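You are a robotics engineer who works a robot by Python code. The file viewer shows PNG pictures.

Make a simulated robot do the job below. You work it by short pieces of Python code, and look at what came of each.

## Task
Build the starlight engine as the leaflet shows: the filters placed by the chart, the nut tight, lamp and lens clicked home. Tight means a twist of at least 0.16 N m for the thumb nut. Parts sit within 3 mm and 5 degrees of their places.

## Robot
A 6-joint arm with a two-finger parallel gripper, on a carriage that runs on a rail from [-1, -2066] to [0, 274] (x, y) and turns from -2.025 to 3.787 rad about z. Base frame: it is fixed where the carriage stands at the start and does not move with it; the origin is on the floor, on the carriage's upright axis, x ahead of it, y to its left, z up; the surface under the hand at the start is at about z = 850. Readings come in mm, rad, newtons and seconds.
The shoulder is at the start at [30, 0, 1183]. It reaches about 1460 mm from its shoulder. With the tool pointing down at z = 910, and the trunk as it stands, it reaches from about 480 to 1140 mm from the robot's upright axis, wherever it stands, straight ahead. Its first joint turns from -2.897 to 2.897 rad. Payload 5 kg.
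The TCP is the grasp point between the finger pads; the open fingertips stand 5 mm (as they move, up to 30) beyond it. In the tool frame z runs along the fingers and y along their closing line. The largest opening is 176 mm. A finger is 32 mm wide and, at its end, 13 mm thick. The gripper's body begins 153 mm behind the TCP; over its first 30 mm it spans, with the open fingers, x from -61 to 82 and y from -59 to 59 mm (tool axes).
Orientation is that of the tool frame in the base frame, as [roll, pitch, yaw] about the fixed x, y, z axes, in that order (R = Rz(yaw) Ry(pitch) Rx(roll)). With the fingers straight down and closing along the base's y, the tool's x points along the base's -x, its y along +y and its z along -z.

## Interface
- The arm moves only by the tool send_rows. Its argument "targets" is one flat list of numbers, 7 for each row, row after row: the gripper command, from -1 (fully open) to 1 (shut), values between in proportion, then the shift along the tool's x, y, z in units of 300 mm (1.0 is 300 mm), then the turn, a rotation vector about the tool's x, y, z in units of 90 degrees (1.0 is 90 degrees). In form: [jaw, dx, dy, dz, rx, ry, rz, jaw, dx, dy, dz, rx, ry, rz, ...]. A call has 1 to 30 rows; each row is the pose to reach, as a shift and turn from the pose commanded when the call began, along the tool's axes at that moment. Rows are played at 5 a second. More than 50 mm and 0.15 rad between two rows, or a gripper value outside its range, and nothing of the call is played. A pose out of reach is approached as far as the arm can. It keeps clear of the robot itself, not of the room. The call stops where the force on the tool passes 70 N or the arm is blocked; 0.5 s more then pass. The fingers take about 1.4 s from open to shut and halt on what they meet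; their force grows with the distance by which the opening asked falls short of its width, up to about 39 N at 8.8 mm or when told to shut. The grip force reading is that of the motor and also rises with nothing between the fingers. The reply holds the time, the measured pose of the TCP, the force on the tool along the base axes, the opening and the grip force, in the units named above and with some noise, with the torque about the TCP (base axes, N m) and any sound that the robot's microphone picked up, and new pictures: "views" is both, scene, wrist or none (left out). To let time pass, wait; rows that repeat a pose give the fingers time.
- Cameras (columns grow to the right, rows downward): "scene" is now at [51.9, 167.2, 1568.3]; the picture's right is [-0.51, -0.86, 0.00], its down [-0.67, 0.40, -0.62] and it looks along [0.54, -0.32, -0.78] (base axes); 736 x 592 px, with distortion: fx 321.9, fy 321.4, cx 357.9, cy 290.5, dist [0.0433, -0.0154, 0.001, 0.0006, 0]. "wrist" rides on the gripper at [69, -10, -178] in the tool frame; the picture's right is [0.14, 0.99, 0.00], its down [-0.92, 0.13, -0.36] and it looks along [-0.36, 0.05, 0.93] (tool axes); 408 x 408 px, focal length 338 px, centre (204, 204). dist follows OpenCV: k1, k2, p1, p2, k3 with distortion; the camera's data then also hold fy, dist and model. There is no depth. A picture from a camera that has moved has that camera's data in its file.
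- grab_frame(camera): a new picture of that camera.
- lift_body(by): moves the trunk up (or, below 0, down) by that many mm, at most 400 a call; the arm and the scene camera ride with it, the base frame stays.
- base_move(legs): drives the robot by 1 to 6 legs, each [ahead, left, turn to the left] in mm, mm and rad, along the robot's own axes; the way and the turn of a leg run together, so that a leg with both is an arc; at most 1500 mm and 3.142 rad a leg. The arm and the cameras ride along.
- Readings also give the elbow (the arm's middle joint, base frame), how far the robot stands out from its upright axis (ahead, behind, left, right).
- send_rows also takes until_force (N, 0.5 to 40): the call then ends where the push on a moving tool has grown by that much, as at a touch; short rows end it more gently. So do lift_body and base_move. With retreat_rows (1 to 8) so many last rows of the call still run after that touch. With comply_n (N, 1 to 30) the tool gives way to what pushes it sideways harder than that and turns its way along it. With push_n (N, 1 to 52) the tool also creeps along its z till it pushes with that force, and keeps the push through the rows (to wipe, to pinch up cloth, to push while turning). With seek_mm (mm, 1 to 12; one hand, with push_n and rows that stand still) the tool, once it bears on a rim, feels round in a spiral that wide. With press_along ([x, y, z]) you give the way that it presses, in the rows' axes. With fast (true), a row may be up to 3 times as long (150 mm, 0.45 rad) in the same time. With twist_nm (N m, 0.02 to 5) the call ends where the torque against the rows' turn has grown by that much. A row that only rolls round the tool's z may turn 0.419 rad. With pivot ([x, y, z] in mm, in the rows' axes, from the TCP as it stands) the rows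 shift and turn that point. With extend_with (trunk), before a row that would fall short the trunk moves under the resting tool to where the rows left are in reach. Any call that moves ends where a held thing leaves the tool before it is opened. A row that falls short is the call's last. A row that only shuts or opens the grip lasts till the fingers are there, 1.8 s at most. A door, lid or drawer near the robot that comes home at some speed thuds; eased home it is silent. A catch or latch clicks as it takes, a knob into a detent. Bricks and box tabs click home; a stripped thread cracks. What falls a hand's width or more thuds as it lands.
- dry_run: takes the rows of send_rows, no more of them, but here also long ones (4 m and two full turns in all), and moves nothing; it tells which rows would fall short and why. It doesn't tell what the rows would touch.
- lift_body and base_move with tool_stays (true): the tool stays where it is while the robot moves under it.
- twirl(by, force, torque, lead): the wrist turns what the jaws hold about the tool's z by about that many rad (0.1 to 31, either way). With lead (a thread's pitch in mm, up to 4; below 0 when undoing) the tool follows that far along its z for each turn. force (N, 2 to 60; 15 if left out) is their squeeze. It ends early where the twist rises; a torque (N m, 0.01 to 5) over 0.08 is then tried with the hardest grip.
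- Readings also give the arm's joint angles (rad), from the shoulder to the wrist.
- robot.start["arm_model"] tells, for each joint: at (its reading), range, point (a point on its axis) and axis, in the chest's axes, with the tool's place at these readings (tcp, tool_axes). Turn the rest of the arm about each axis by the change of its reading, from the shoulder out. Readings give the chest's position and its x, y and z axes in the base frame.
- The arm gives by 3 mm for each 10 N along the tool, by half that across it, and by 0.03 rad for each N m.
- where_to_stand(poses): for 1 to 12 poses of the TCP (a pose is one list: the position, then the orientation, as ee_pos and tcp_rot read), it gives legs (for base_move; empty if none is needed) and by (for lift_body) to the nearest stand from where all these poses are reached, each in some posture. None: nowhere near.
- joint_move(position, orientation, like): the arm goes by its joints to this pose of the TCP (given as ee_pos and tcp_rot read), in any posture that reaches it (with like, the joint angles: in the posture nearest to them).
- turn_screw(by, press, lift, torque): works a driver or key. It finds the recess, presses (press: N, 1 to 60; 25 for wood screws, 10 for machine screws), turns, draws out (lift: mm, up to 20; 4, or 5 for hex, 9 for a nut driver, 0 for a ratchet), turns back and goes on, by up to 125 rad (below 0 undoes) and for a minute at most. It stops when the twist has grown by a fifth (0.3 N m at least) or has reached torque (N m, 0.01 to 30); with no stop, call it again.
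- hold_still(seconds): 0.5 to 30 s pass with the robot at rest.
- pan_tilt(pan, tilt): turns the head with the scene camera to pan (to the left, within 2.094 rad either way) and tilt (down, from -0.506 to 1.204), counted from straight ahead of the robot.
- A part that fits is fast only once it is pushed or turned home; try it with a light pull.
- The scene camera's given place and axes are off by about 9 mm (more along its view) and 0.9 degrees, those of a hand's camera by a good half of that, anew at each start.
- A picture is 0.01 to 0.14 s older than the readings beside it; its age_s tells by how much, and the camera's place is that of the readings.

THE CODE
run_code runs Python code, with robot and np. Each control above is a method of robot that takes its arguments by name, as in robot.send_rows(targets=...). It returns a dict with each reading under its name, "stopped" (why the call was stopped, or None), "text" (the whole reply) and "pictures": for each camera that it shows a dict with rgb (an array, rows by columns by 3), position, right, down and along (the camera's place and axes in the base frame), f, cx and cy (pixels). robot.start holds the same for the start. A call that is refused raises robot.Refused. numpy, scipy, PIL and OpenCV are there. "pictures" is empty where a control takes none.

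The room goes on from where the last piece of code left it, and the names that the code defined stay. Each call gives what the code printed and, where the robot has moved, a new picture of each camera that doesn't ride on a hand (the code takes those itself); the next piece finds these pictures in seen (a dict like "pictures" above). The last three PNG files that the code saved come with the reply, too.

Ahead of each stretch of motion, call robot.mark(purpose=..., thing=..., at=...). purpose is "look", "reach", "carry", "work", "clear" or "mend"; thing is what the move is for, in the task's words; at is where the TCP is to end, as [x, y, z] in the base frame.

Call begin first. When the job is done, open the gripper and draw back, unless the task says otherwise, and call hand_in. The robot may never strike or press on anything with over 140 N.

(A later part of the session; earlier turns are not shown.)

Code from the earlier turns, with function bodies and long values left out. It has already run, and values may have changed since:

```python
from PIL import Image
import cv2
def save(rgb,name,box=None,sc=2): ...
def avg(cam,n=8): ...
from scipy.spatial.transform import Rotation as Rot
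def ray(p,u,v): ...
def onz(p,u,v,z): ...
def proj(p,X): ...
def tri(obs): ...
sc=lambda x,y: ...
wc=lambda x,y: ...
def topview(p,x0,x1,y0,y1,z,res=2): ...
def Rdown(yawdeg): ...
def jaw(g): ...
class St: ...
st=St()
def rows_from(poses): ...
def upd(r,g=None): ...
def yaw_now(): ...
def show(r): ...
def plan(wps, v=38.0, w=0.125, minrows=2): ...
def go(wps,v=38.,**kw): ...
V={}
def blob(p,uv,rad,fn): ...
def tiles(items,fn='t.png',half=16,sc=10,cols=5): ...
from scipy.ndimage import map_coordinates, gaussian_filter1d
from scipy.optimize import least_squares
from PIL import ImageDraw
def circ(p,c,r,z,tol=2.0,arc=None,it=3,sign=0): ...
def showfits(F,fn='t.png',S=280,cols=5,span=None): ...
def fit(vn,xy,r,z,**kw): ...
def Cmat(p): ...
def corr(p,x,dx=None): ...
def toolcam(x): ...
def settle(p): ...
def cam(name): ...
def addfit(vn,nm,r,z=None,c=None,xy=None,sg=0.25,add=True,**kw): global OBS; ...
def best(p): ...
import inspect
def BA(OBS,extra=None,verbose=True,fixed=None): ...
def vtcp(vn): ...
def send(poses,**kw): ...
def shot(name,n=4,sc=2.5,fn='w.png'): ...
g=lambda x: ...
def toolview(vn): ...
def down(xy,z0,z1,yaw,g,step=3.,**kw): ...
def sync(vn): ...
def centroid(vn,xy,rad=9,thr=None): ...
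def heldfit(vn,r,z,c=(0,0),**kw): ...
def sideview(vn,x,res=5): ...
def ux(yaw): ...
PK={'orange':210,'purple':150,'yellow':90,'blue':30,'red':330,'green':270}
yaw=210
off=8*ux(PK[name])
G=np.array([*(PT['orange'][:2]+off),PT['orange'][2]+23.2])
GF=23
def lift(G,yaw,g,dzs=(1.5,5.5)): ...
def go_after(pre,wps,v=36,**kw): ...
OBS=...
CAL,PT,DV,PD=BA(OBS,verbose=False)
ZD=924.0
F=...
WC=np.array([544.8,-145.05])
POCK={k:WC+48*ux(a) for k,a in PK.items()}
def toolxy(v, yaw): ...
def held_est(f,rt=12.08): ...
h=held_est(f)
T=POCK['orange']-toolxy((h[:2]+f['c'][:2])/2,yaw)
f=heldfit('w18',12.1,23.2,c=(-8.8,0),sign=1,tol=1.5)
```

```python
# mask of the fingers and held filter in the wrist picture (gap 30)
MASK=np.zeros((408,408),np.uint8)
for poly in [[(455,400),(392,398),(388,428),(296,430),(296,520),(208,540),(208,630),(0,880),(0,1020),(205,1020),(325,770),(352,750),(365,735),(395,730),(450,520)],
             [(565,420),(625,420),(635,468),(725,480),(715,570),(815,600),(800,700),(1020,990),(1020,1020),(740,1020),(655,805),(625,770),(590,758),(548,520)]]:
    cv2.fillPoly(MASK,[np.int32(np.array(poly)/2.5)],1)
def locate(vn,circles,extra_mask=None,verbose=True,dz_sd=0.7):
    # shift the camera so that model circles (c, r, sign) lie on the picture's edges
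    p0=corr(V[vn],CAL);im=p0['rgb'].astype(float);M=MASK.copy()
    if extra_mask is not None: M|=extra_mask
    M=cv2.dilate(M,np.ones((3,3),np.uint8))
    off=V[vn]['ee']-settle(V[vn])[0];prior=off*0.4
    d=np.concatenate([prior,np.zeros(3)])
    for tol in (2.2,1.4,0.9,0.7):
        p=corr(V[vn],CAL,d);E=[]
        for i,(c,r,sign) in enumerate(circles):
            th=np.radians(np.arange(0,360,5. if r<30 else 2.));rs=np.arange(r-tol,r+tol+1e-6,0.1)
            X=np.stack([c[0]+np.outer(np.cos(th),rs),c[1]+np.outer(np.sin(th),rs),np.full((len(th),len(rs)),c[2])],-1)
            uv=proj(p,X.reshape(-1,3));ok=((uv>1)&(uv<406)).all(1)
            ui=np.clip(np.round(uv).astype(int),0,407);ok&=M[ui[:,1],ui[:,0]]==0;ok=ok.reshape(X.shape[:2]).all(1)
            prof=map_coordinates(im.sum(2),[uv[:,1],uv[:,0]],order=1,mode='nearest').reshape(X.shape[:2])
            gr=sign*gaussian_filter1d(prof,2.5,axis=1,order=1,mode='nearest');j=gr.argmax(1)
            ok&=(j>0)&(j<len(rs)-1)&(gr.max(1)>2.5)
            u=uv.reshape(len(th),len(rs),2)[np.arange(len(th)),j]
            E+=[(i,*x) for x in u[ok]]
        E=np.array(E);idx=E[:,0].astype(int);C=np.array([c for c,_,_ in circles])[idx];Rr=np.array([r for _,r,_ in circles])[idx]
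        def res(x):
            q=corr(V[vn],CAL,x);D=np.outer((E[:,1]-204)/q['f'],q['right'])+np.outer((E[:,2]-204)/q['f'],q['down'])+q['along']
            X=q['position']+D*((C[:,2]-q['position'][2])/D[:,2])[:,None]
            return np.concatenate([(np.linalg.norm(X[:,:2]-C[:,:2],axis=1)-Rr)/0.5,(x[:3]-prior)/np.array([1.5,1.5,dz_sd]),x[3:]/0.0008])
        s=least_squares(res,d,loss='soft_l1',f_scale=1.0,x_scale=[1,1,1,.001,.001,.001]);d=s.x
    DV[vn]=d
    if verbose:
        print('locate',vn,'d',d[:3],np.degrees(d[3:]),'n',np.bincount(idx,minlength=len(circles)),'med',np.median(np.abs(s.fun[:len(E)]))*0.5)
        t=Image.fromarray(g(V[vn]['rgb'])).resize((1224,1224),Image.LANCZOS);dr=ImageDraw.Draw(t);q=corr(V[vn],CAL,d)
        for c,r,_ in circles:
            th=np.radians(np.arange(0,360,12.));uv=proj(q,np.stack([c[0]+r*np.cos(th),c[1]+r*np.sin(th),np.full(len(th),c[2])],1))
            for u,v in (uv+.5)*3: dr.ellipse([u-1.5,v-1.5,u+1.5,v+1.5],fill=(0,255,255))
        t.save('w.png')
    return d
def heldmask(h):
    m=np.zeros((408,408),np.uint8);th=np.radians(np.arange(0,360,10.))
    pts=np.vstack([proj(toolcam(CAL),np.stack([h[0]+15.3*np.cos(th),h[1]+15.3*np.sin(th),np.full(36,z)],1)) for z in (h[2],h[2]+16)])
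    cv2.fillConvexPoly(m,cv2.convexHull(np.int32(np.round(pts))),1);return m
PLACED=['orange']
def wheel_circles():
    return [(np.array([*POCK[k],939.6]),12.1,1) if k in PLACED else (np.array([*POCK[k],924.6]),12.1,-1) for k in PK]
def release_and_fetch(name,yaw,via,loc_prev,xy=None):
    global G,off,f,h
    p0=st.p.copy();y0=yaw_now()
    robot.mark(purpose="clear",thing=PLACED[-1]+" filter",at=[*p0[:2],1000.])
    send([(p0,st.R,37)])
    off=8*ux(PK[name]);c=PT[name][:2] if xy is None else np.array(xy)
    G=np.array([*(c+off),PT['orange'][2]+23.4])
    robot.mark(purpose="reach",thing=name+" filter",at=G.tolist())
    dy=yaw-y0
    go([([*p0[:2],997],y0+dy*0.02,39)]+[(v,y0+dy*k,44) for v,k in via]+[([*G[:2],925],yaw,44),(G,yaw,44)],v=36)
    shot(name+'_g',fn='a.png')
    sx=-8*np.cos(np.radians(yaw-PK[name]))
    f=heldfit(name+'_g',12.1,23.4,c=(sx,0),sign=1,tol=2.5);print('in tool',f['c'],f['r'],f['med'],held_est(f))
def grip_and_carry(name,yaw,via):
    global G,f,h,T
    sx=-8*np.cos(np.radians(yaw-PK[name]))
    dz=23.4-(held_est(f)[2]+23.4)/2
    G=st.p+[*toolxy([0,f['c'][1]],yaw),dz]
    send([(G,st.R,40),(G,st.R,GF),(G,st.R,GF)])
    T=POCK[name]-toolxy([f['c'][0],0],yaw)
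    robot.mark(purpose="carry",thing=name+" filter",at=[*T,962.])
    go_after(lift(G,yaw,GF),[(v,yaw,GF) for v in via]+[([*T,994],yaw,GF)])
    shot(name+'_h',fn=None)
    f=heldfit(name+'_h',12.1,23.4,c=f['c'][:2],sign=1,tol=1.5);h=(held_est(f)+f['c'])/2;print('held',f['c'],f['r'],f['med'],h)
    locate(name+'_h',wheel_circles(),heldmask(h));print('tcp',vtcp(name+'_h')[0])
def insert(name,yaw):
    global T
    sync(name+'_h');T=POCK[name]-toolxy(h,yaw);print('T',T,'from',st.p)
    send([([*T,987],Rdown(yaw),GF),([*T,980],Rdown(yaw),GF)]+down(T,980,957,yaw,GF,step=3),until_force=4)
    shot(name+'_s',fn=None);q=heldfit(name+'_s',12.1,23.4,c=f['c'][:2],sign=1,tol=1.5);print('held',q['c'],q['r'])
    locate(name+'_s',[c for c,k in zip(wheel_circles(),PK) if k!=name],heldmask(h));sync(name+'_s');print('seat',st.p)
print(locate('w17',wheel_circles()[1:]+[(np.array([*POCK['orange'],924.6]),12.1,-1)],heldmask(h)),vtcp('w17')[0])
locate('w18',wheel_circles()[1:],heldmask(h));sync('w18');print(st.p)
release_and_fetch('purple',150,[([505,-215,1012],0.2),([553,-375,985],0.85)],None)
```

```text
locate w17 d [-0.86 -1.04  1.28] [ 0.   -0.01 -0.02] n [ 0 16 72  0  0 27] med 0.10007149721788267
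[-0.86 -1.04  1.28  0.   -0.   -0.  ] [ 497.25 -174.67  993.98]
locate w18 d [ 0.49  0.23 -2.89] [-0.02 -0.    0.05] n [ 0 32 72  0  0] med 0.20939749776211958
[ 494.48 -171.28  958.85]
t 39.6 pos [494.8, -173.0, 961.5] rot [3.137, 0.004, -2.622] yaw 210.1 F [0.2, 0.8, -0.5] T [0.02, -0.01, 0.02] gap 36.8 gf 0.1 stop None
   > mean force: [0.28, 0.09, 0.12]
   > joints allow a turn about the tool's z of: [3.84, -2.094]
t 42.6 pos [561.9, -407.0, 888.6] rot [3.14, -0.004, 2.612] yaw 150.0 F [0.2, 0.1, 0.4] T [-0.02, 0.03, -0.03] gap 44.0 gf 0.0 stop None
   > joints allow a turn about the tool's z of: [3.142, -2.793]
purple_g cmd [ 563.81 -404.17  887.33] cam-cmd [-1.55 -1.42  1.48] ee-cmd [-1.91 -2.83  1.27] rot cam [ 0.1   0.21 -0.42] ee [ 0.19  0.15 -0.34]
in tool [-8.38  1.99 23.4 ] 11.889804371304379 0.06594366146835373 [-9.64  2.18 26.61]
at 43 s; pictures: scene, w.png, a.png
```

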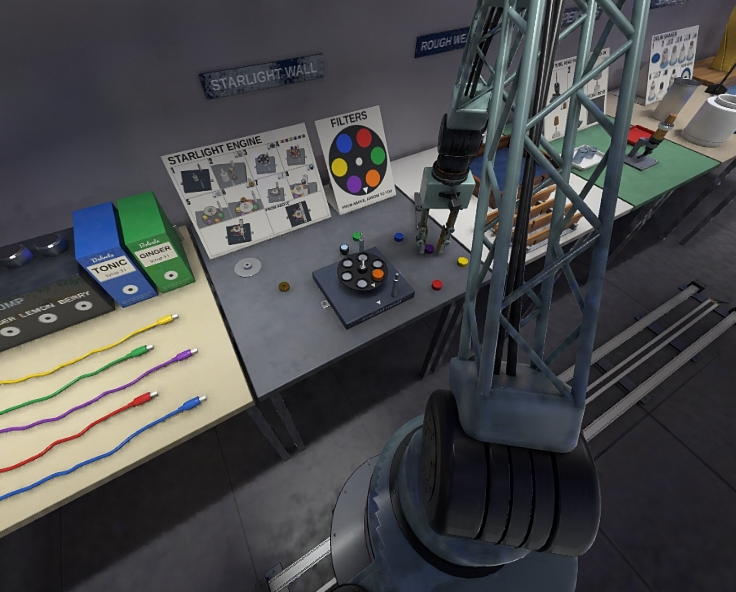

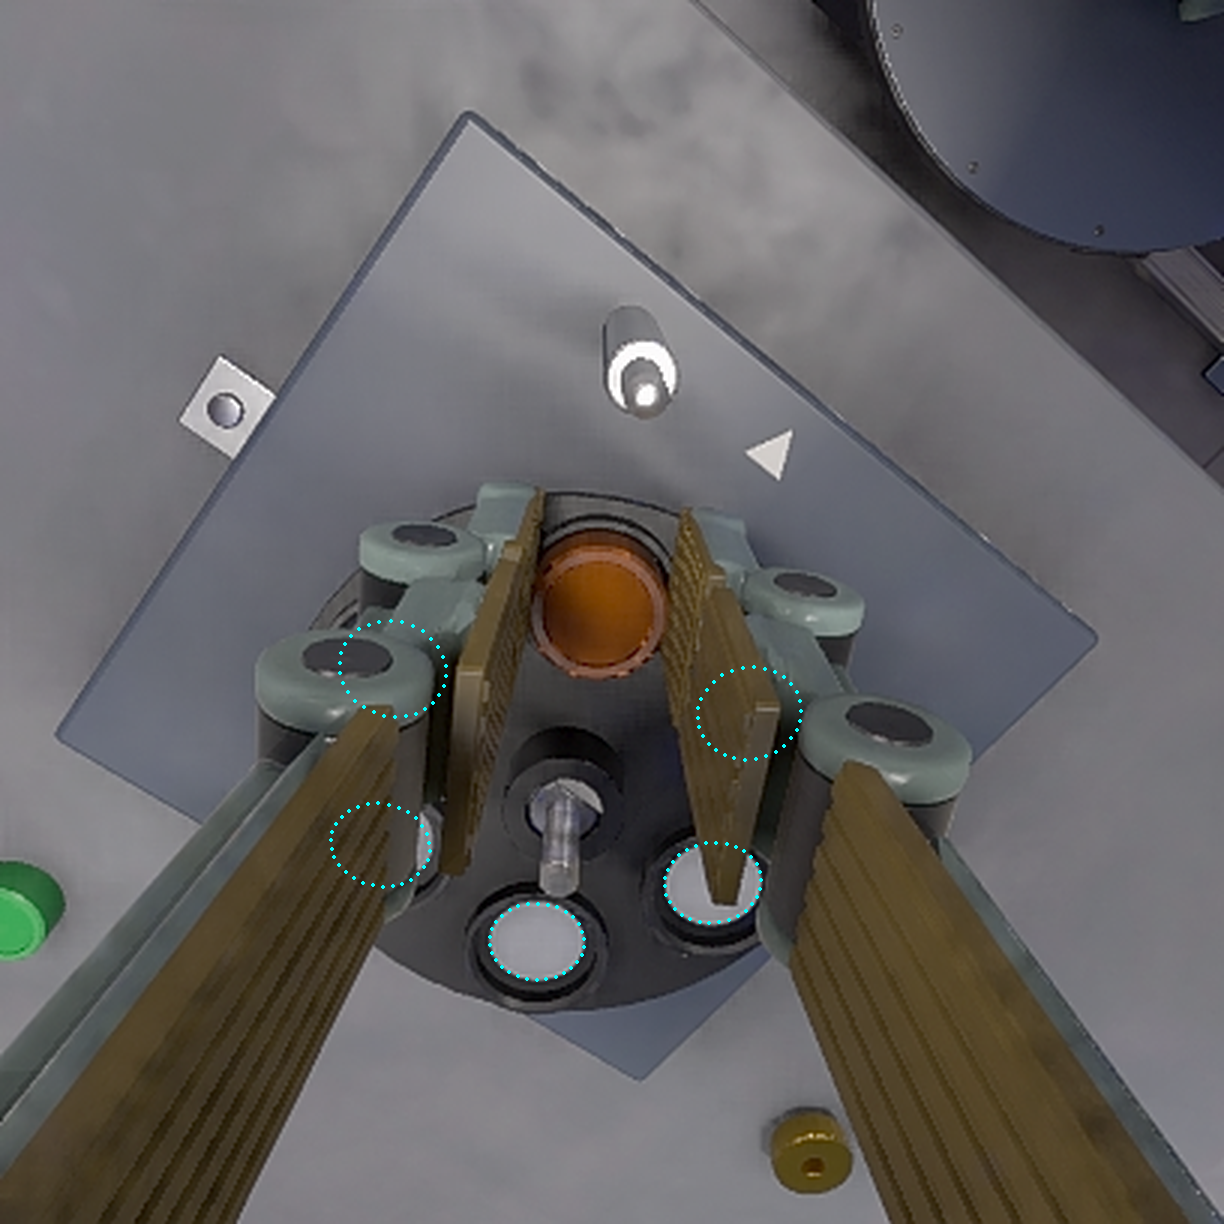

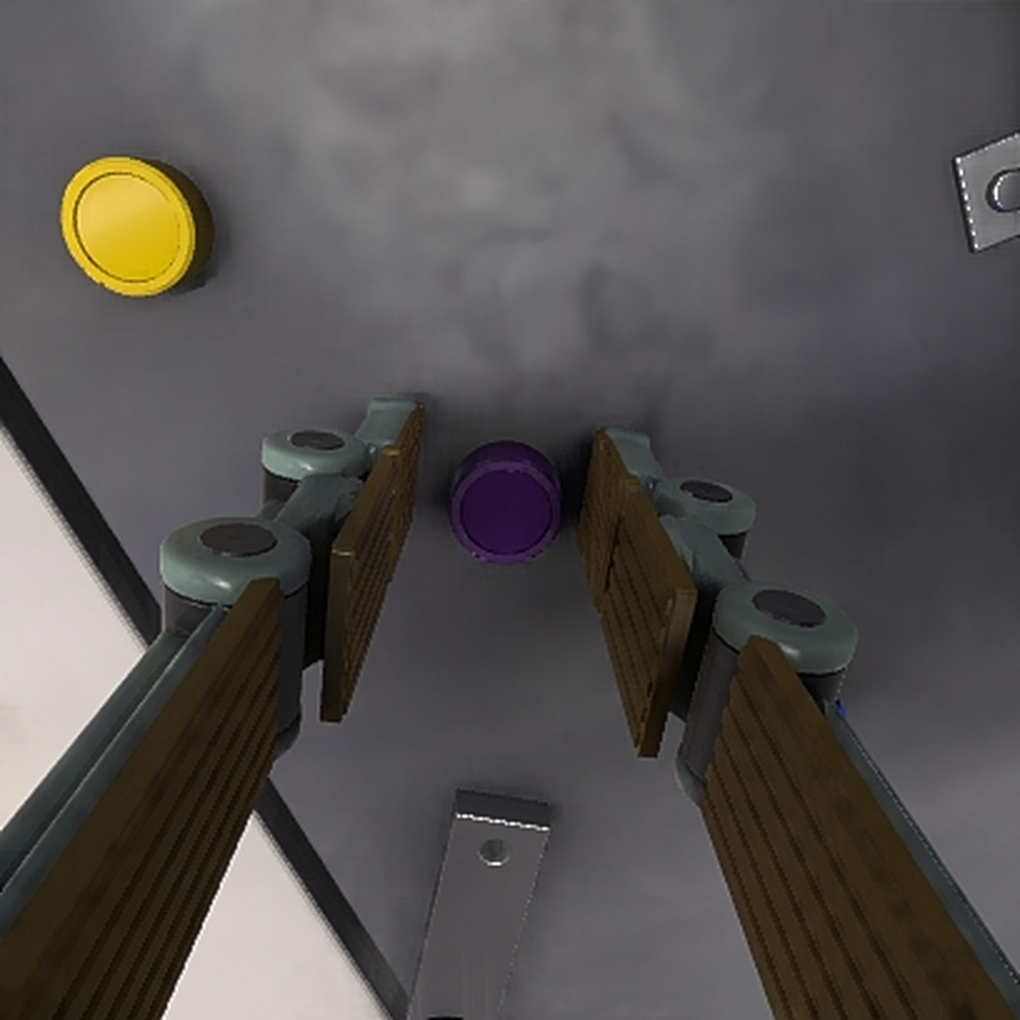

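```python
F=[addfit('purple_g','purple',12.1,z=863.9,xy=(506,511),sign=1,tol=0.8),addfit('purple_g','yellow',12.1,z=863.9,xy=(127,226),sign=1,tol=0.8),addfit('w2','yellow',12.1,z=863.9,xy=(691,20),sign=1,tol=1.0)]
OBS+=[('purple_g','tabR',*wc(1011,191),.9),('purple_g','bhole1',*wc(495,851),.6),('w1','bhole1',*wc(47,12),.7)]
OBS+=[('w18','arrow',*centroid('w18',(645,379),12),0.4),('w18','postnear',*wc(537.5,328.5),.6),('w18','NR',*wc(391,91),.8),('w18','NL',*wc(917,532),.8),('w18','FR',*wc(45,613),.8),('w18','FL',*wc(534,902),.8),('w18','tabR',*wc(188,342),.6),('w18','stud',*wc(466,732),.6),('w18','nut',*wc(678,972),.8)]
DV['w18']=np.zeros(6)
CAL,PT,DV,PD=BA(OBS,verbose=False);showfits(F)
print(vtcp('w18')[0],PT['yellow'],PT['bhole1'],PT['purple'],PT['orange'])
for k in ['blue','yellow']:
    for vn in ['w17','w18']:
        q=circ(cam(vn),POCK[k],12.1,924.6,sign=-1,tol=1.2,arc=[(-50,110)])
        if q: print(k,vn,q['c'][:2]-POCK[k],q['r'])
sync('purple_g');print(st.p)
src=inspect.getsource if False else None
_locate=locate
def locate(vn,circles,extra_mask=None,verbose=True,dz_sd=0.25): return _locate(vn,circles,extra_mask,verbose,dz_sd)
grip_and_carry('purple',150,[[562,-392,950],[530,-270,1010],[500,-140,1012]])
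```

```text
[ 494.99 -172.21  961.69] [ 473.66 -461.24  863.87] [ 676.84 -456.45  857.95] [ 570.72 -408.34  863.87] [ 607.   -298.06  863.85]
blue w17 [-0.25  0.31] 12.185030341041674
blue w18 [-0.56 -1.8 ] 13.358860246535265
yellow w17 [-0.08  0.23] 12.07039566612486
yellow w18 [-0.18 -0.3 ] 12.826208820674264
[ 562.04 -405.72  888.79]
t 43.5 pos [564.7, -404.2, 887.6] rot [-3.141, -0.002, 2.611] yaw 149.6 F [0.0, 0.2, 0.4] T [0.0, -0.05, 0.04] gap 30.0 gf 22.8 stop None
   > mean force: [0.37, -0.12, -0.28]
   > joints allow a turn about the tool's z of: [3.142, -2.793]
t 46.9 pos [496.5, -117.2, 993.6] rot [-3.141, 0.005, 2.619] yaw 150.0 F [0.7, -0.1, 0.0] T [0.02, 0.04, -0.05] gap 30.0 gf 23.1 stop None
   > joints allow a turn about the tool's z of: [2.618, -3.316]
purple_h cmd [ 495.97 -116.86  994.  ] cam-cmd [-0.15 -0.36 -0.57] ee-cmd [ 0.53 -0.34 -0.4 ] rot cam [-0.16 -0.31  0.09] ee [-0.17 -0.23  0.06]
held [-8.67  2.44 23.4 ] 12.648599022139194 0.29643614728270506 [-6.9   2.16 18.89]
locate purple_h d [ 0.96  1.29 -0.48] [0.01 0.03 0.06] n [ 0 23  0 24 72  0] med 0.1272948084689265
tcp [ 496.72 -115.84  992.9 ]
at 47 s; pictures: scene, t.png, w.png
```

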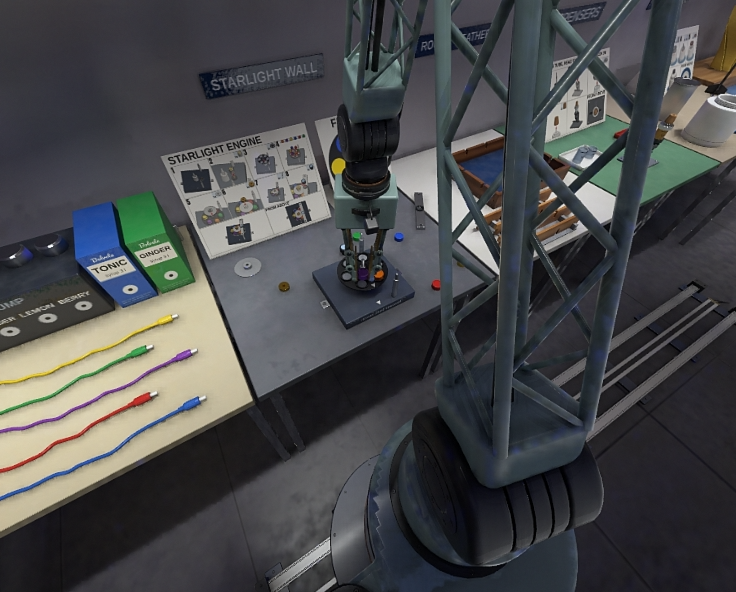

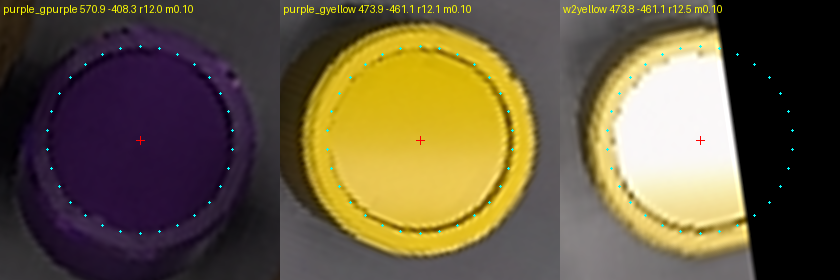

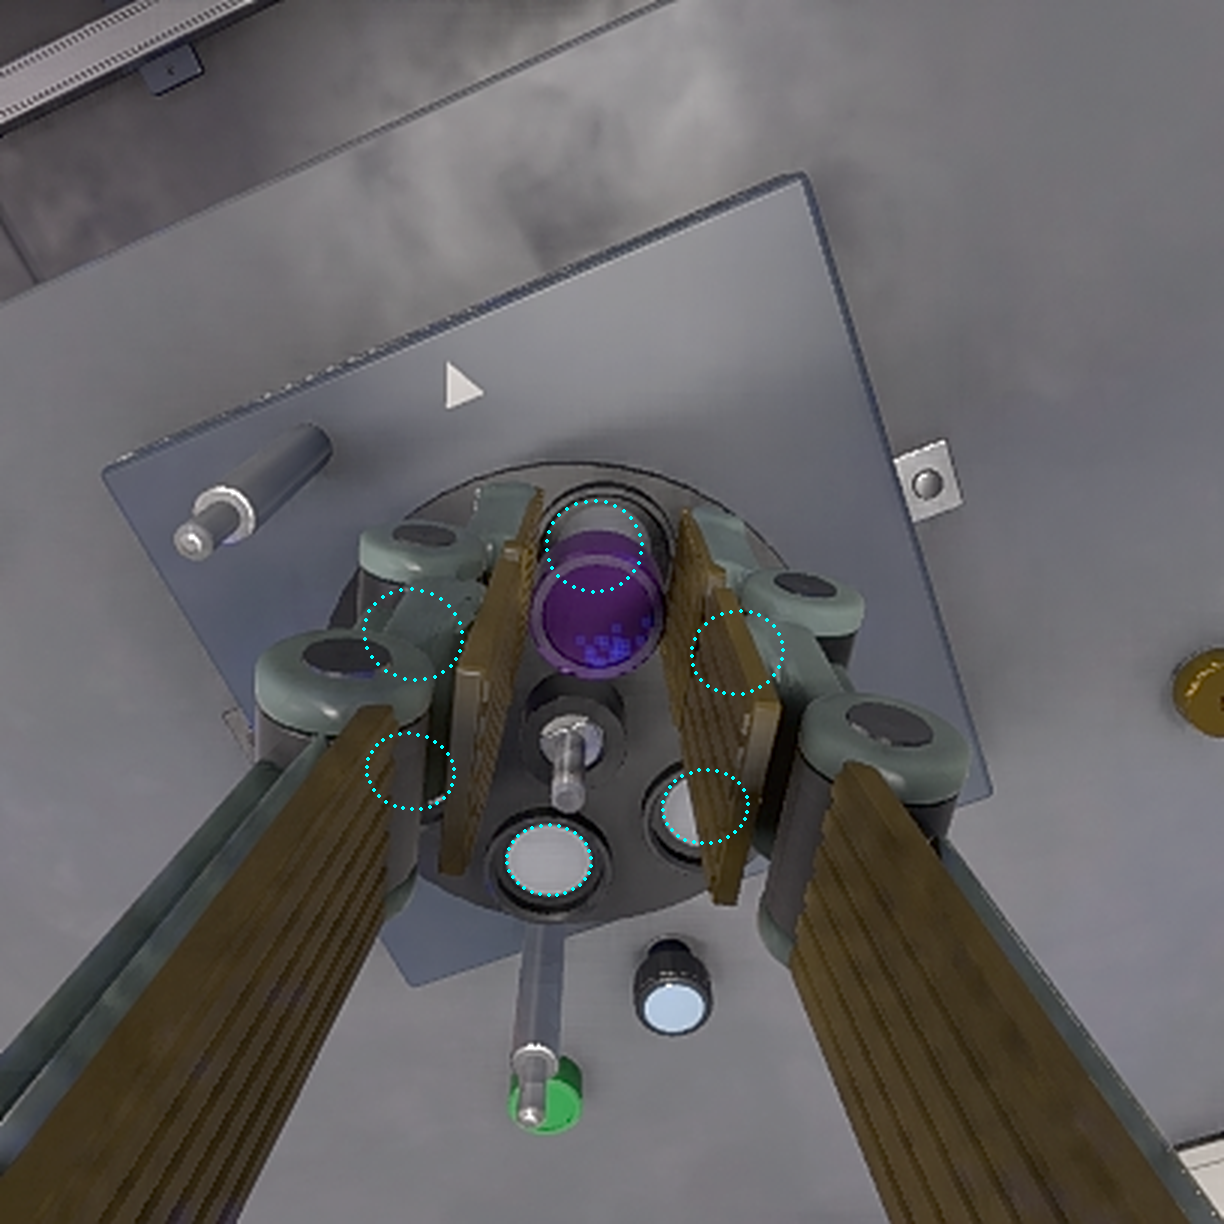

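```python
def refit(vn,sx):
    global f,h
    cands=[heldfit(vn,12.1,23.4,c=(sx+dx,0),sign=1,tol=1.2) for dx in(-1.2,0,1.2)]
    f=min([c for c in cands if c],key=lambda c:c['med']+0.5*abs(c['r']-12.08));h=(held_est(f)+f['c'])/2;print('held',f['c'],round(f['r'],2),round(f['med'],2),h)
refit('purple_h',-8.5)
t3=lambda x,y:(x/3-.5,y/3-.5)
def pnp(vn,obs):
    off=V[vn]['ee']-settle(V[vn])[0]
    X=np.array([PT[o[0]] for o in obs]);U=np.array([o[1:3] for o in obs]);sg=np.array([o[3] for o in obs])
    s=least_squares(lambda x:np.concatenate([((proj(corr(V[vn],CAL,x),X)-U)/sg[:,None]).ravel(),(x[:3]-0.4*off)/0.8,x[3:]/0.001]),np.zeros(6),loss='soft_l1',f_scale=2,x_scale=[1,1,1,.001,.001,.001])
    print('pnp',s.x[:3],np.degrees(s.x[3:]),'res',np.round(np.abs(s.fun[:2*len(obs)]).max(),1),'tcp',settle(corr(V[vn],np.zeros(6),s.x))[0]);return s.x
o=[('arrow',*centroid('purple_h',(459/1.2,387/1.2),11),.4),('postnear',*t3(191,542),.6),('postfar',*t3(530,1114),.7),('NL',*t3(805,172),.8),('NR',*t3(101,470),.8),('stud',*t3(568,795),.6),('tabL',*t3(927,484),.6),('FR',*t3(413,988),.8),('FL',*t3(993,794),.8)]
d=pnp('purple_h',o);OBS+=[('purple_h',*x) for x in o]
showfits([('held',f)])
```

```text
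held [-9.06  0.02 23.4 ] 11.97 0.09 [-9.41  0.06 24.29]
pnp [-0.21  0.82  0.5 ] [-0.01  0.    0.01] res 1.7 tcp [ 495.61 -116.4   993.93]
at 47 s; pictures: t.png
```

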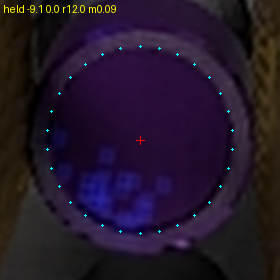

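```python
DV['purple_h']=d
def fixr(q,r):
    s=least_squares(lambda c:np.linalg.norm(q['pts']-c,axis=1)-r,q['c'][:2],loss='cauchy',f_scale=0.2);return s.x
F=[]
for k,arc in [('purple',[(95,205)]),('red',None),('blue',[(190,310)])]:
    q=circ(cam('purple_h'),POCK[k],12.1,924.6,sign=-1,tol=1.5,arc=arc);print(k,q['c'][:2]-POCK[k],q['r'],fixr(q,12.1)-POCK[k]);F.append((k,q))
q=circ(cam('purple_h'),WC,70,924,tol=2,arc=[(105,140),(160,185),(305,322),(335,350)]);print(q['c'],q['r']);F.append(('wheel',q))
F.append(('rim',dict(p=cam('purple_h'),c=np.array([*POCK['purple'],930]),r=17.8,med=0)))
showfits(F,cols=3,S=420)
```

```text
purple [-1.27  0.45] 11.953761080086922 [-1.12  0.39]
red [-0.48 -1.04] 12.09156246578526 [-0.48 -1.04]
blue [ 0.88 -1.24] 11.97405966794641 [ 0.94 -1.1 ]
[ 544.93 -144.94  924.  ] 70.15551504950713
at 47 s; pictures: t.png
```

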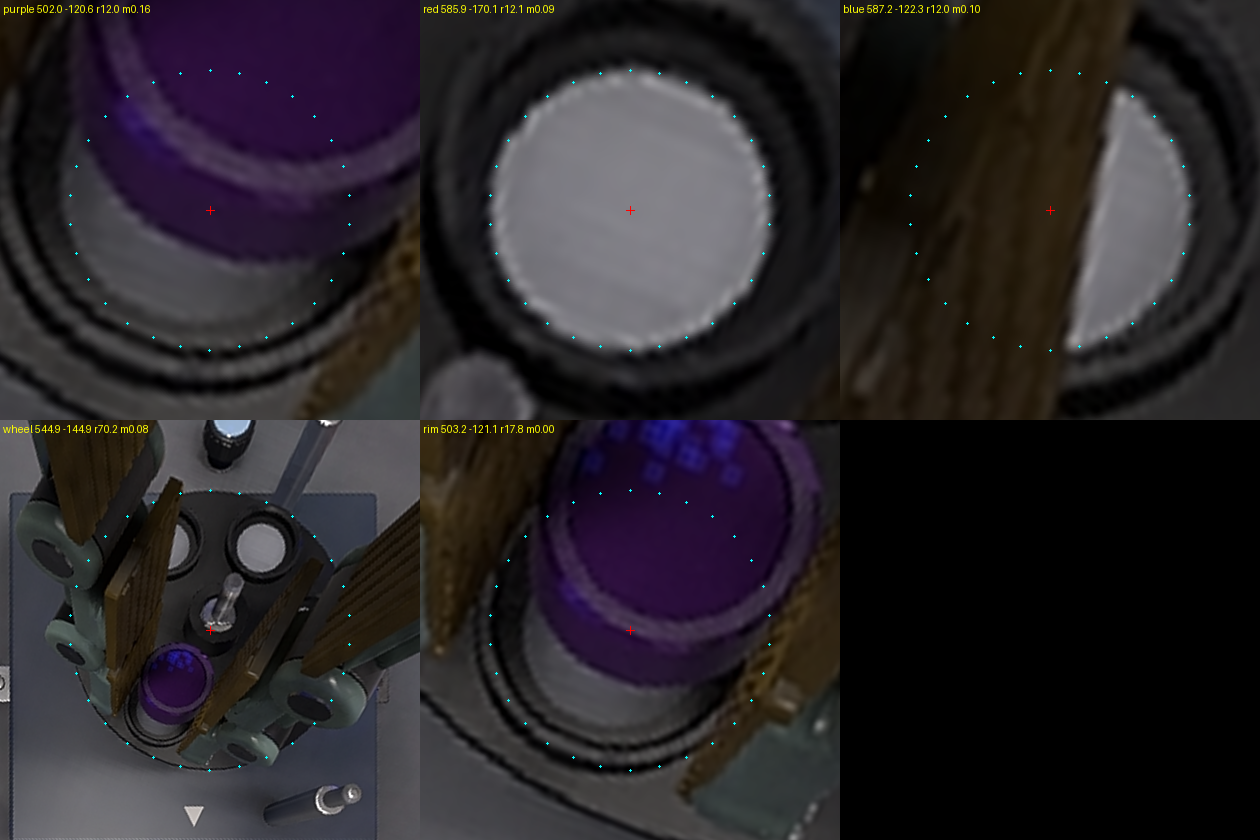

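```python
WA=-1.5
POCK={k:WC+48*ux(a+WA) for k,a in PK.items()}
def insert(name,yaw):
    global T
    sync(name+'_h');T=POCK[name]-toolxy(h,yaw);print('T',T,'from',st.p)
    send([([*T,987],Rdown(yaw),GF),([*T,980],Rdown(yaw),GF)]+down(T,980,957,yaw,GF,step=3),until_force=4)
    p=shot(name+'_s');q=heldfit(name+'_s',12.1,23.4,c=f['c'][:2],sign=1,tol=1.2);print('held',q['c'],q['r'])
    t,R=settle(p);z=(t[2]+p['ee'][2])/2
    st.p=np.array([*T,z]);st.R=Rot.concatenate([R,p['R']]).mean();print('seat z',z,'filter top',z-h[2])
insert('purple',150)
```

```text
T [ 495.7  -115.32] from [ 495.61 -116.4   993.93]
t 49.6 pos [495.9, -116.9, 962.2] rot [-3.141, -0.005, 2.621] yaw 150.2 F [0.1, -0.1, -0.9] T [0.01, -0.01, 0.04] gap 30.0 gf 22.6 stop stopped in row 10: the force on the tool changed by as much as was asked; the commanded pose now lies on the row's line, as far along as the tool got
   > joints allow a turn about the tool's z of: [2.618, -3.316]
   > stopped in row 10: the force on the tool changed by as much as was asked; the commanded pose now lies on the row's line, as far along as the tool got
purple_s cmd [ 495.9 -116.9  962.2] cam-cmd [-0.89  0.74 -0.09] ee-cmd [0. 0. 0.] rot cam [-0.03 -0.13 -0.15] ee [0. 0. 0.]
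held [-8.84  0.02 23.4 ] 12.08694145636478
seat z 962.1572586263866 filter top 937.869277372988
at 50 s; pictures: scene, w.png
```

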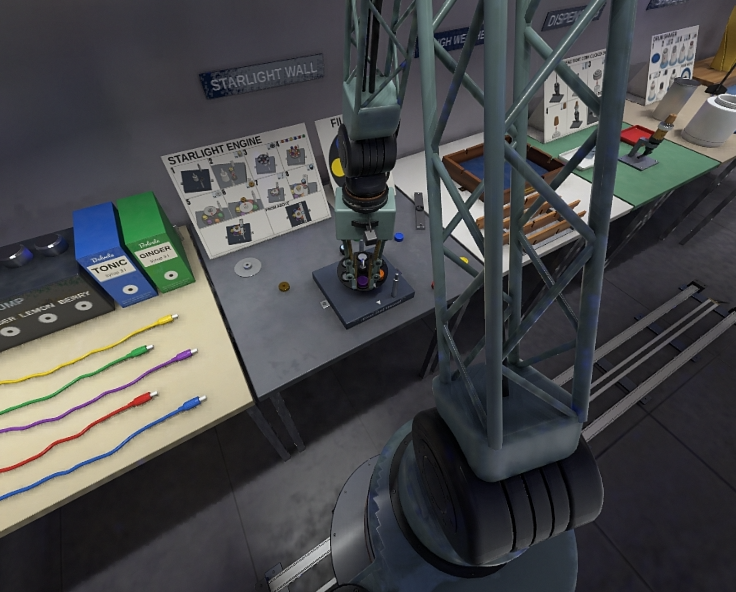

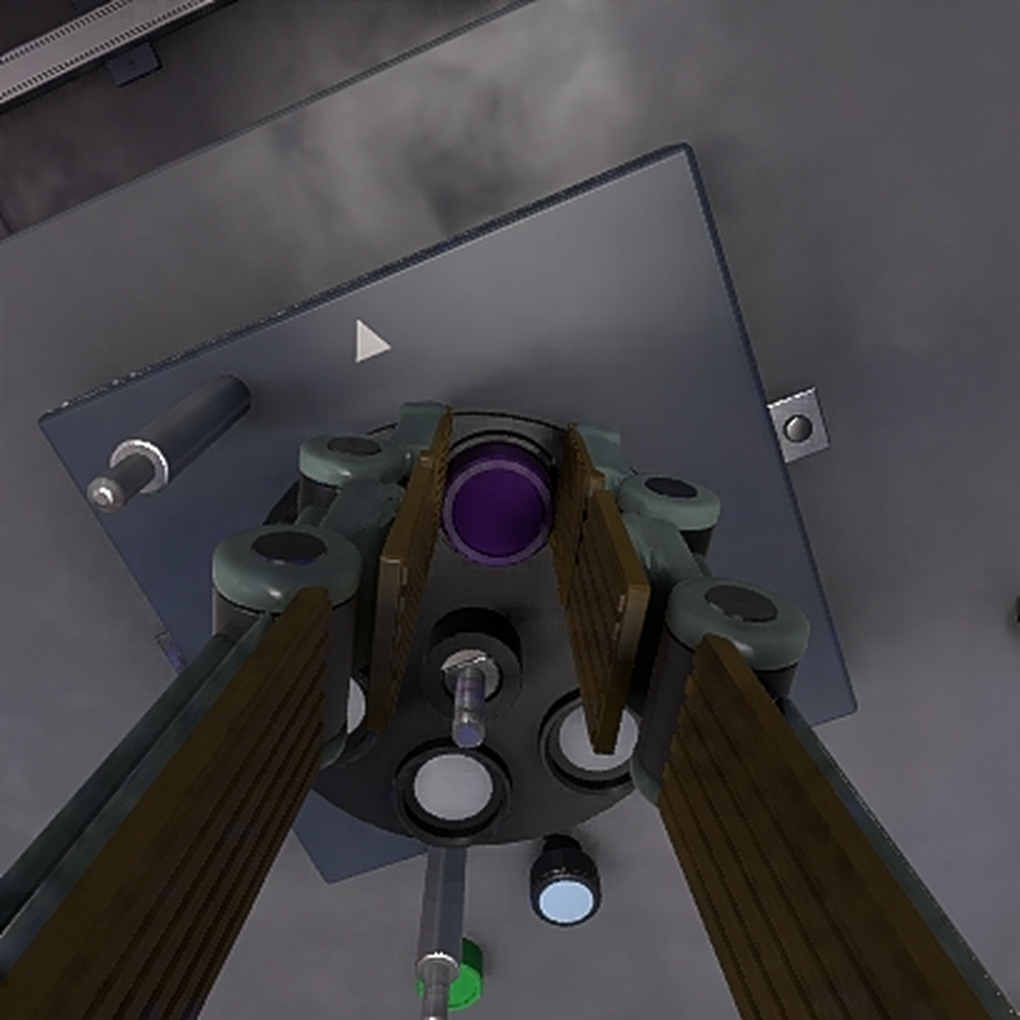

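```python
PLACED.append('purple')
def grip_and_carry(name,yaw,via):
    global G,f,h,T
    assert f['med']<0.15 and abs(f['c'][1])<4 and abs(f['r']-12.08)<0.3
    t,R=settle(V[name+'_g']);z=(t[2]+V[name+'_g']['ee'][2])/2
    hz=0.5*(z-PT['orange'][2])+0.25*held_est(f)[2]+0.25*23.4
    st.R=Rot.concatenate([R,V[name+'_g']['R'],st.R]).mean()
    st.p=np.array([*(PT[name][:2]-toolxy(f['c'],yaw)),PT['orange'][2]+hz])
    G=st.p+[*toolxy([0,f['c'][1]],yaw),23.4-hz]
    send([(G,Rdown(yaw),40),(G,Rdown(yaw),GF),(G,Rdown(yaw),GF)])
    assert 28<st.r['finger_gap']<31.5
    T=POCK[name]-toolxy([f['c'][0],0],yaw)
    robot.mark(purpose="carry",thing=name+" filter",at=[*T,962.])
    go_after(lift(G,yaw,GF),[(v,yaw,GF) for v in via]+[([*T,994],yaw,GF)])
    shot(name+'_h')
    refit(name+'_h',f['c'][0])
release_and_fetch('yellow',90,[([494,-170,1014],0.2),([477,-410,990],0.85)],None)
grip_and_carry('yellow',90,[[478,-435,950],[515,-280,1012],[541,-120,1014]])
```

```text
t 50.4 pos [497.3, -115.9, 962.6] rot [-3.141, -0.003, 2.621] yaw 150.1 F [-0.8, -0.2, 0.4] T [-0.05, -0.04, 0.01] gap 36.9 gf 0.0 stop None
   > mean force: [0.0, -0.02, -0.17]
   > joints allow a turn about the tool's z of: [2.618, -3.316]
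t 53.8 pos [472.4, -453.3, 890.7] rot [3.138, -0.002, 1.568] yaw 90.0 F [0.0, -0.5, 0.9] T [0.03, 0.0, -0.02] gap 42.8 gf 0.0 stop None
   > joints allow a turn about the tool's z of: [2.269, -3.665]
yellow_g cmd [ 473.66 -453.24  887.25] cam-cmd [-0.99  1.04  2.97] ee-cmd [-1.26 -0.06  3.45] rot cam [ 0.01 -0.22 -0.26] ee [ 0.11 -0.21 -0.16]
in tool [-7.24  0.27 23.4 ] 11.903642385086892 0.08645287992207784 [-8.39  0.42 26.38]
t 55.0 pos [473.7, -453.1, 887.3] rot [3.138, -0.002, 1.568] yaw 90.0 F [-0.3, 0.5, 0.6] T [-0.02, -0.01, 0.0] gap 30.2 gf 22.4 stop None
   > mean force: [0.39, 0.07, 0.0]
   > joints allow a turn about the tool's z of: [2.269, -3.665]
t 58.6 pos [546.9, -90.9, 992.7] rot [3.14, 0.003, 1.575] yaw 90.0 F [0.0, 0.0, 0.1] T [0.03, 0.0, 0.0] gap 30.2 gf 22.8 stop None
   > joints allow a turn about the tool's z of: [1.571, -4.363]
yellow_h cmd [546.06 -89.83 994.  ] cam-cmd [-1.87 -0.22 -1.01] ee-cmd [ 0.84 -1.07 -1.3 ] rot cam [-0.06 -0.08  0.27] ee [-0.17 -0.09  0.24]
held [-8.55 -0.03 23.4 ] 12.08 0.08 [-8.56 -0.03 23.42]
at 59 s; pictures: scene, a.png, w.png
```

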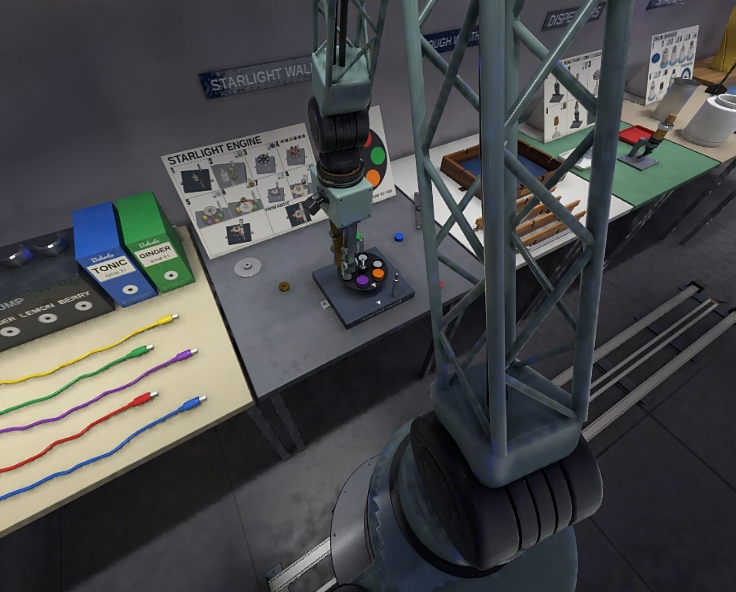

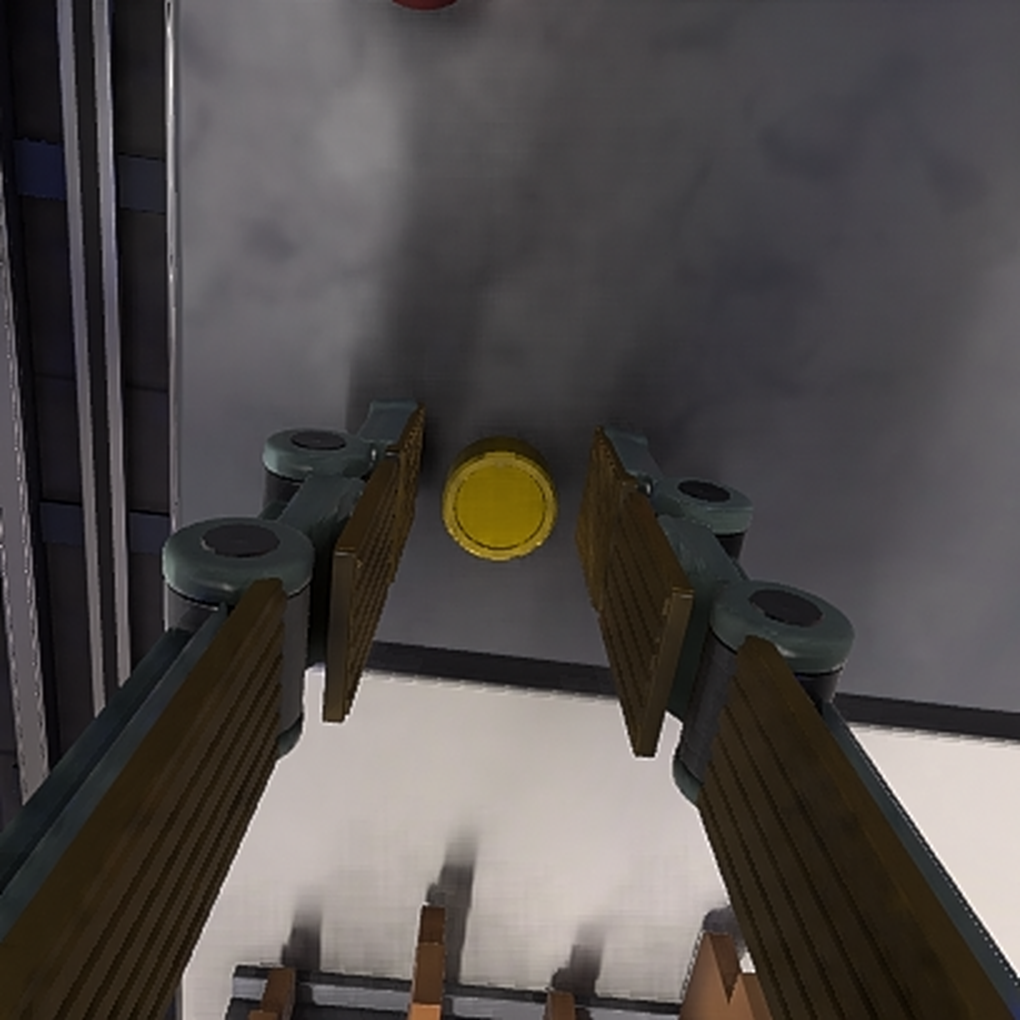

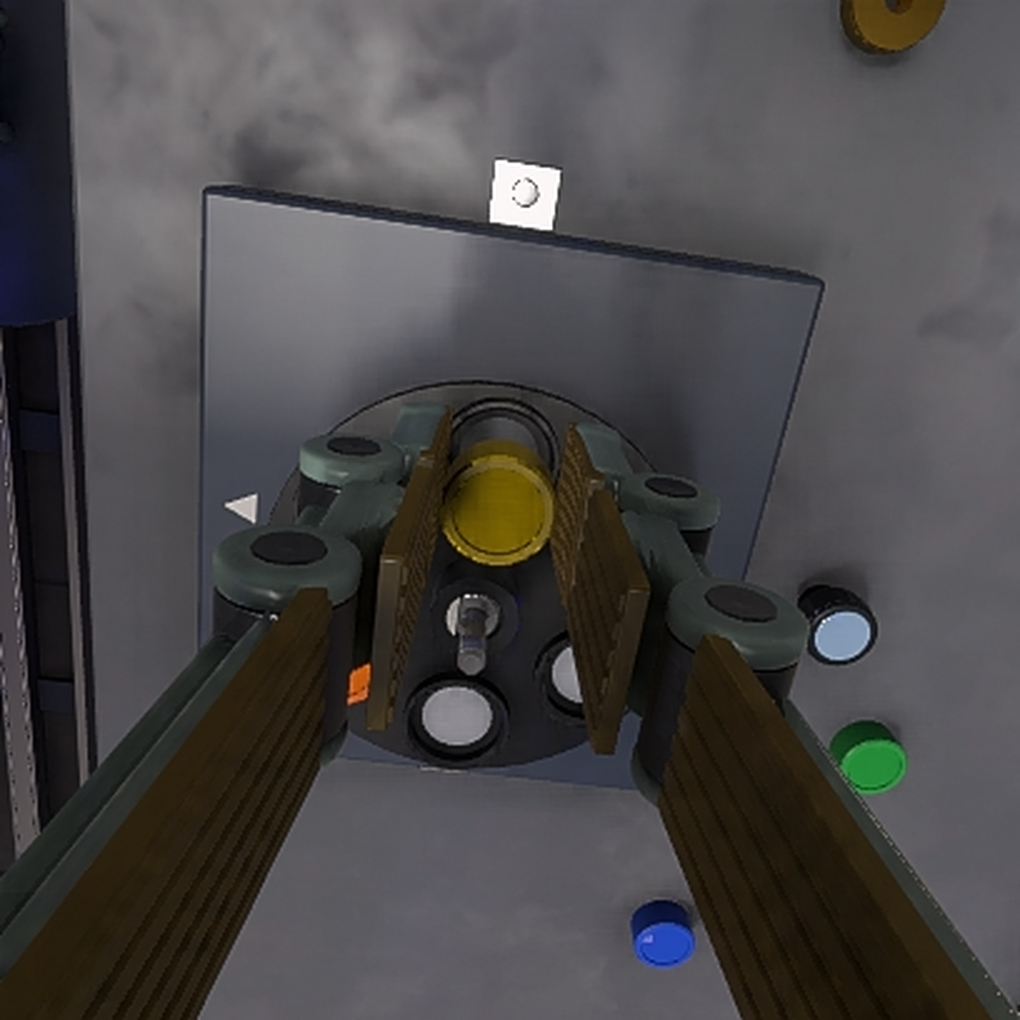

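```python
def hover_fix(name,o,others):
    global WA,POCK
    vn=name+'_h';DV[vn]=pnp(vn,o);OBS.extend([(vn,*x) for x in o])
    F=[];ang=[]
    for k,arc in others:
        P0=POCK[k]
        q=circ(cam(vn),P0,12.1,938.8 if k in PLACED else 924.6,sign=1 if k in PLACED else -1,tol=1.5 if k not in PLACED else 1.1,arc=arc)
        c=fixr(q,12.1);d=c-WC;a=(np.degrees(np.arctan2(d[1],d[0]))-PK[k]+180)%360-180
        print(k,c,'r %.2f'%q['r'],'rad %.2f'%np.hypot(*d),'ang %.2f'%a);F.append((k,q));ang.append(a)
    WA=ang[0];POCK={k:WC+48*ux(a+WA) for k,a in PK.items()}
    F.append(('rim',dict(p=cam(vn),c=np.array([*POCK[name],930]),r=17.8,med=0)))
    showfits(F,cols=3,S=420)
o=[('arrow',*centroid('yellow_h',(246,508),10),.4),('NL',*wc(202,191),.8),('FL',*wc(825,286),.8),('stud',*wc(471,661),.6),('tabL',*wc(525,192),.6)]
for k,xy,rr,sg in [('blue',(664,944),12.1,1),('green',(875,768),12.1,1),('lens',(842,635),11,-1)]:
    q=circ(cam('yellow_h'),onz(cam('yellow_h'),*wc(*xy),PT[k][2]),rr,PT[k][2],sign=sg,tol=1.);o.append((k,*q['uv'],0.5))
hover_fix('yellow',o,[('green',None),('red',[(120,250)])])
```

```text
pnp [1.42 0.34 0.24] [-0.02 -0.01  0.  ] res 1.8 tcp [545.65 -89.78 993.26]
green [ 544.49 -193.4 ] r 12.08 rad 48.35 ang -0.37
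red [ 586.26 -169.88] r 12.31 rad 48.32 ang -0.91
at 59 s; pictures: t.png
```

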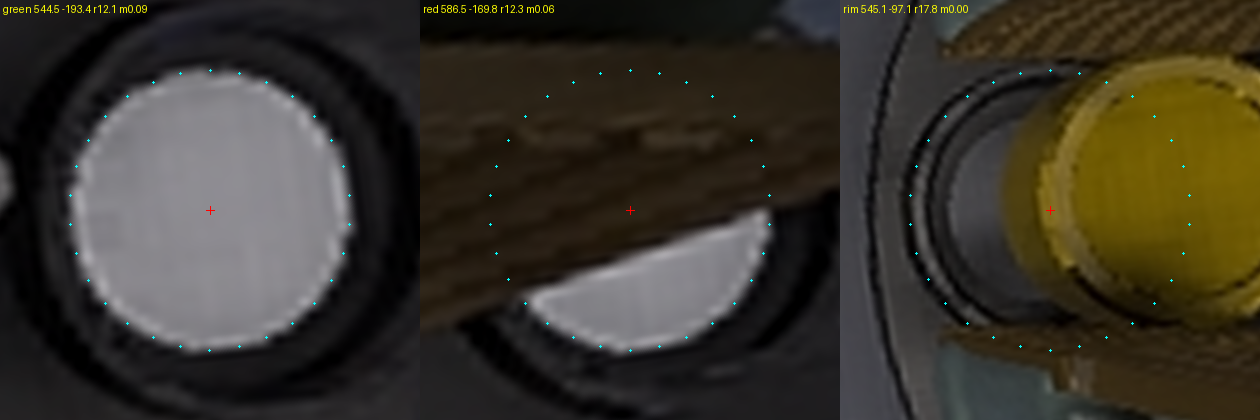

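```python
insert('yellow',90)
assert 960<st.p[2]<964
PLACED.append('yellow');st.p[2]+=1.8
release_and_fetch('blue',30,[([560,-135,1016],0.2),([660,-325,990],0.85)],None)
grip_and_carry('blue',30,[[668,-340,950],[620,-250,1016],[597,-140,1016]])
```

```text
T [545.14 -88.49] from [545.65 -89.78 993.26]
t 61.1 pos [545.7, -89.2, 964.4] rot [3.14, 0.004, 1.566] yaw 89.7 F [-0.4, -1.8, 0.7] T [-0.12, -0.05, 0.04] gap 30.2 gf 23.0 stop stopped in row 9: the force on the tool changed by as much as was asked; the commanded pose now lies on the row's line, as far along as the tool got
   > joints allow a turn about the tool's z of: [1.571, -4.363]
   > stopped in row 9: the force on the tool changed by as much as was asked; the commanded pose now lies on the row's line, as far along as the tool got
yellow_s cmd [545.7 -89.2 964.4] cam-cmd [0.41 2.15 0.16] ee-cmd [0. 0. 0.] rot cam [ 0.1   0.07 -0.03] ee [0. 0. 0.]
held [-8.62 -0.02 23.4 ] 12.026715851997388
seat z 964.4790434597537 filter top 941.0616087144176
Traceback (most recent call last):
  File "code46", line 3, in <module>
    assert 960<st.p[2]<964
           ^^^^^^^^^^^^^^^
AssertionError
at 61 s; pictures: scene, w.png
```

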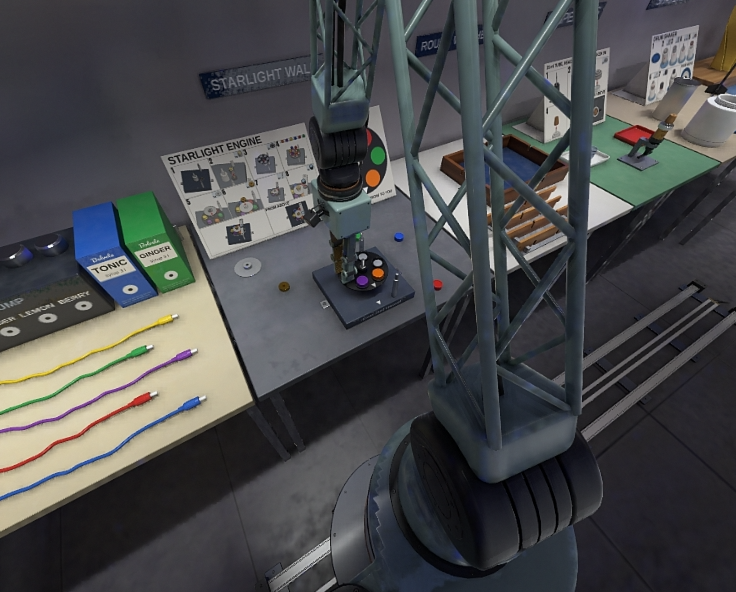

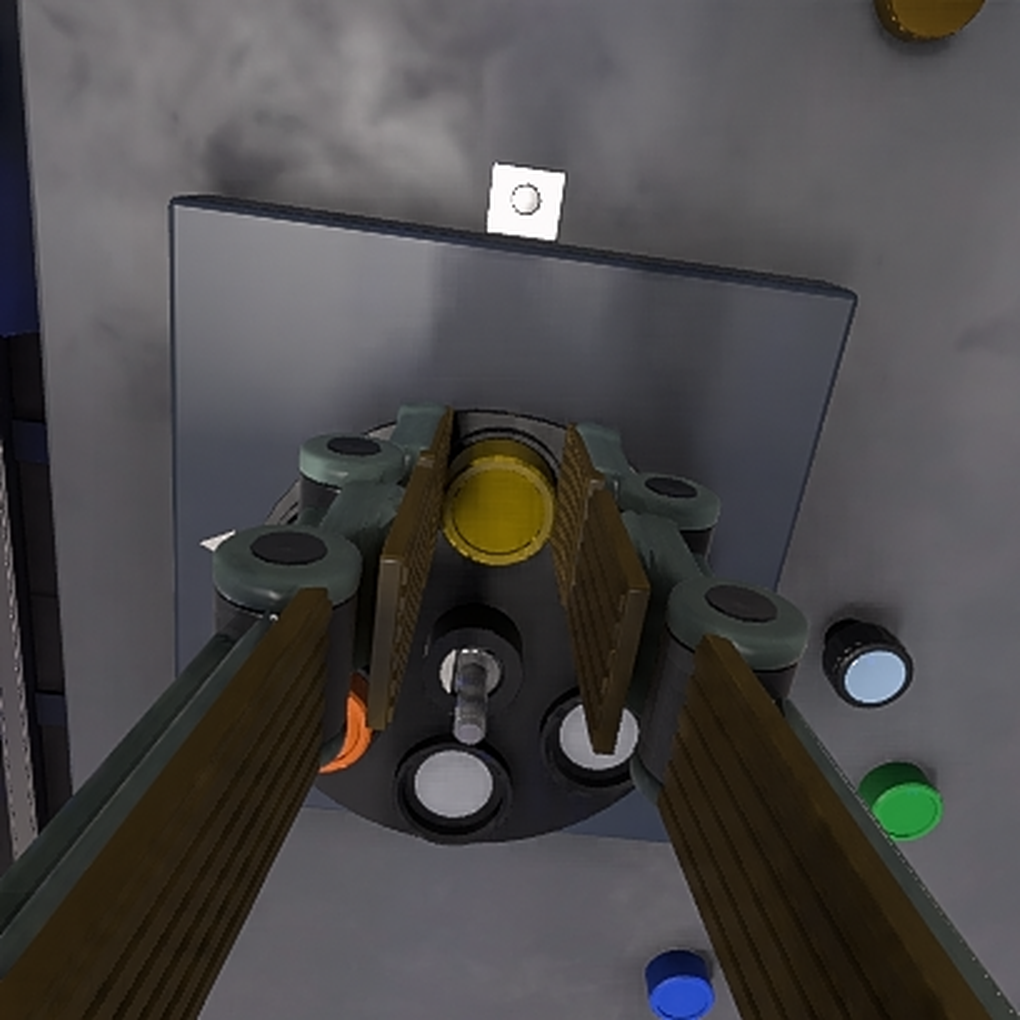

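```python
T=T+np.array([0,-0.7])
r=send(down(T,964.4,956,90,GF,step=1.4),until_force=5)
p=shot('yellow_s2');q=heldfit('yellow_s2',12.1,23.4,c=f['c'][:2],sign=1,tol=1.2);print('held',q['c'],q['r'])
```

```text
t 62.2 pos [545.7, -89.6, 963.9] rot [-3.134, -0.001, 1.574] yaw 90.2 F [0.4, -1.6, 2.8] T [-0.08, -0.03, -0.02] gap 30.2 gf 23.1 stop stopped in row 3: the force on the tool changed by as much as was asked; the commanded pose now lies on the row's line, as far along as the tool got
   > joints allow a turn about the tool's z of: [1.571, -4.363]
   > stopped in row 3: the force on the tool changed by as much as was asked; the commanded pose now lies on the row's line, as far along as the tool got
yellow_s2 cmd [545.7 -89.6 963.9] cam-cmd [-0.06  1.67 -1.6 ] ee-cmd [0. 0. 0.] rot cam [ 0.06 -0.01 -0.05] ee [0. 0. 0.]
held [-8.61 -0.01 23.4 ] 12.037589803918133
at 62 s; pictures: scene, w.png
```

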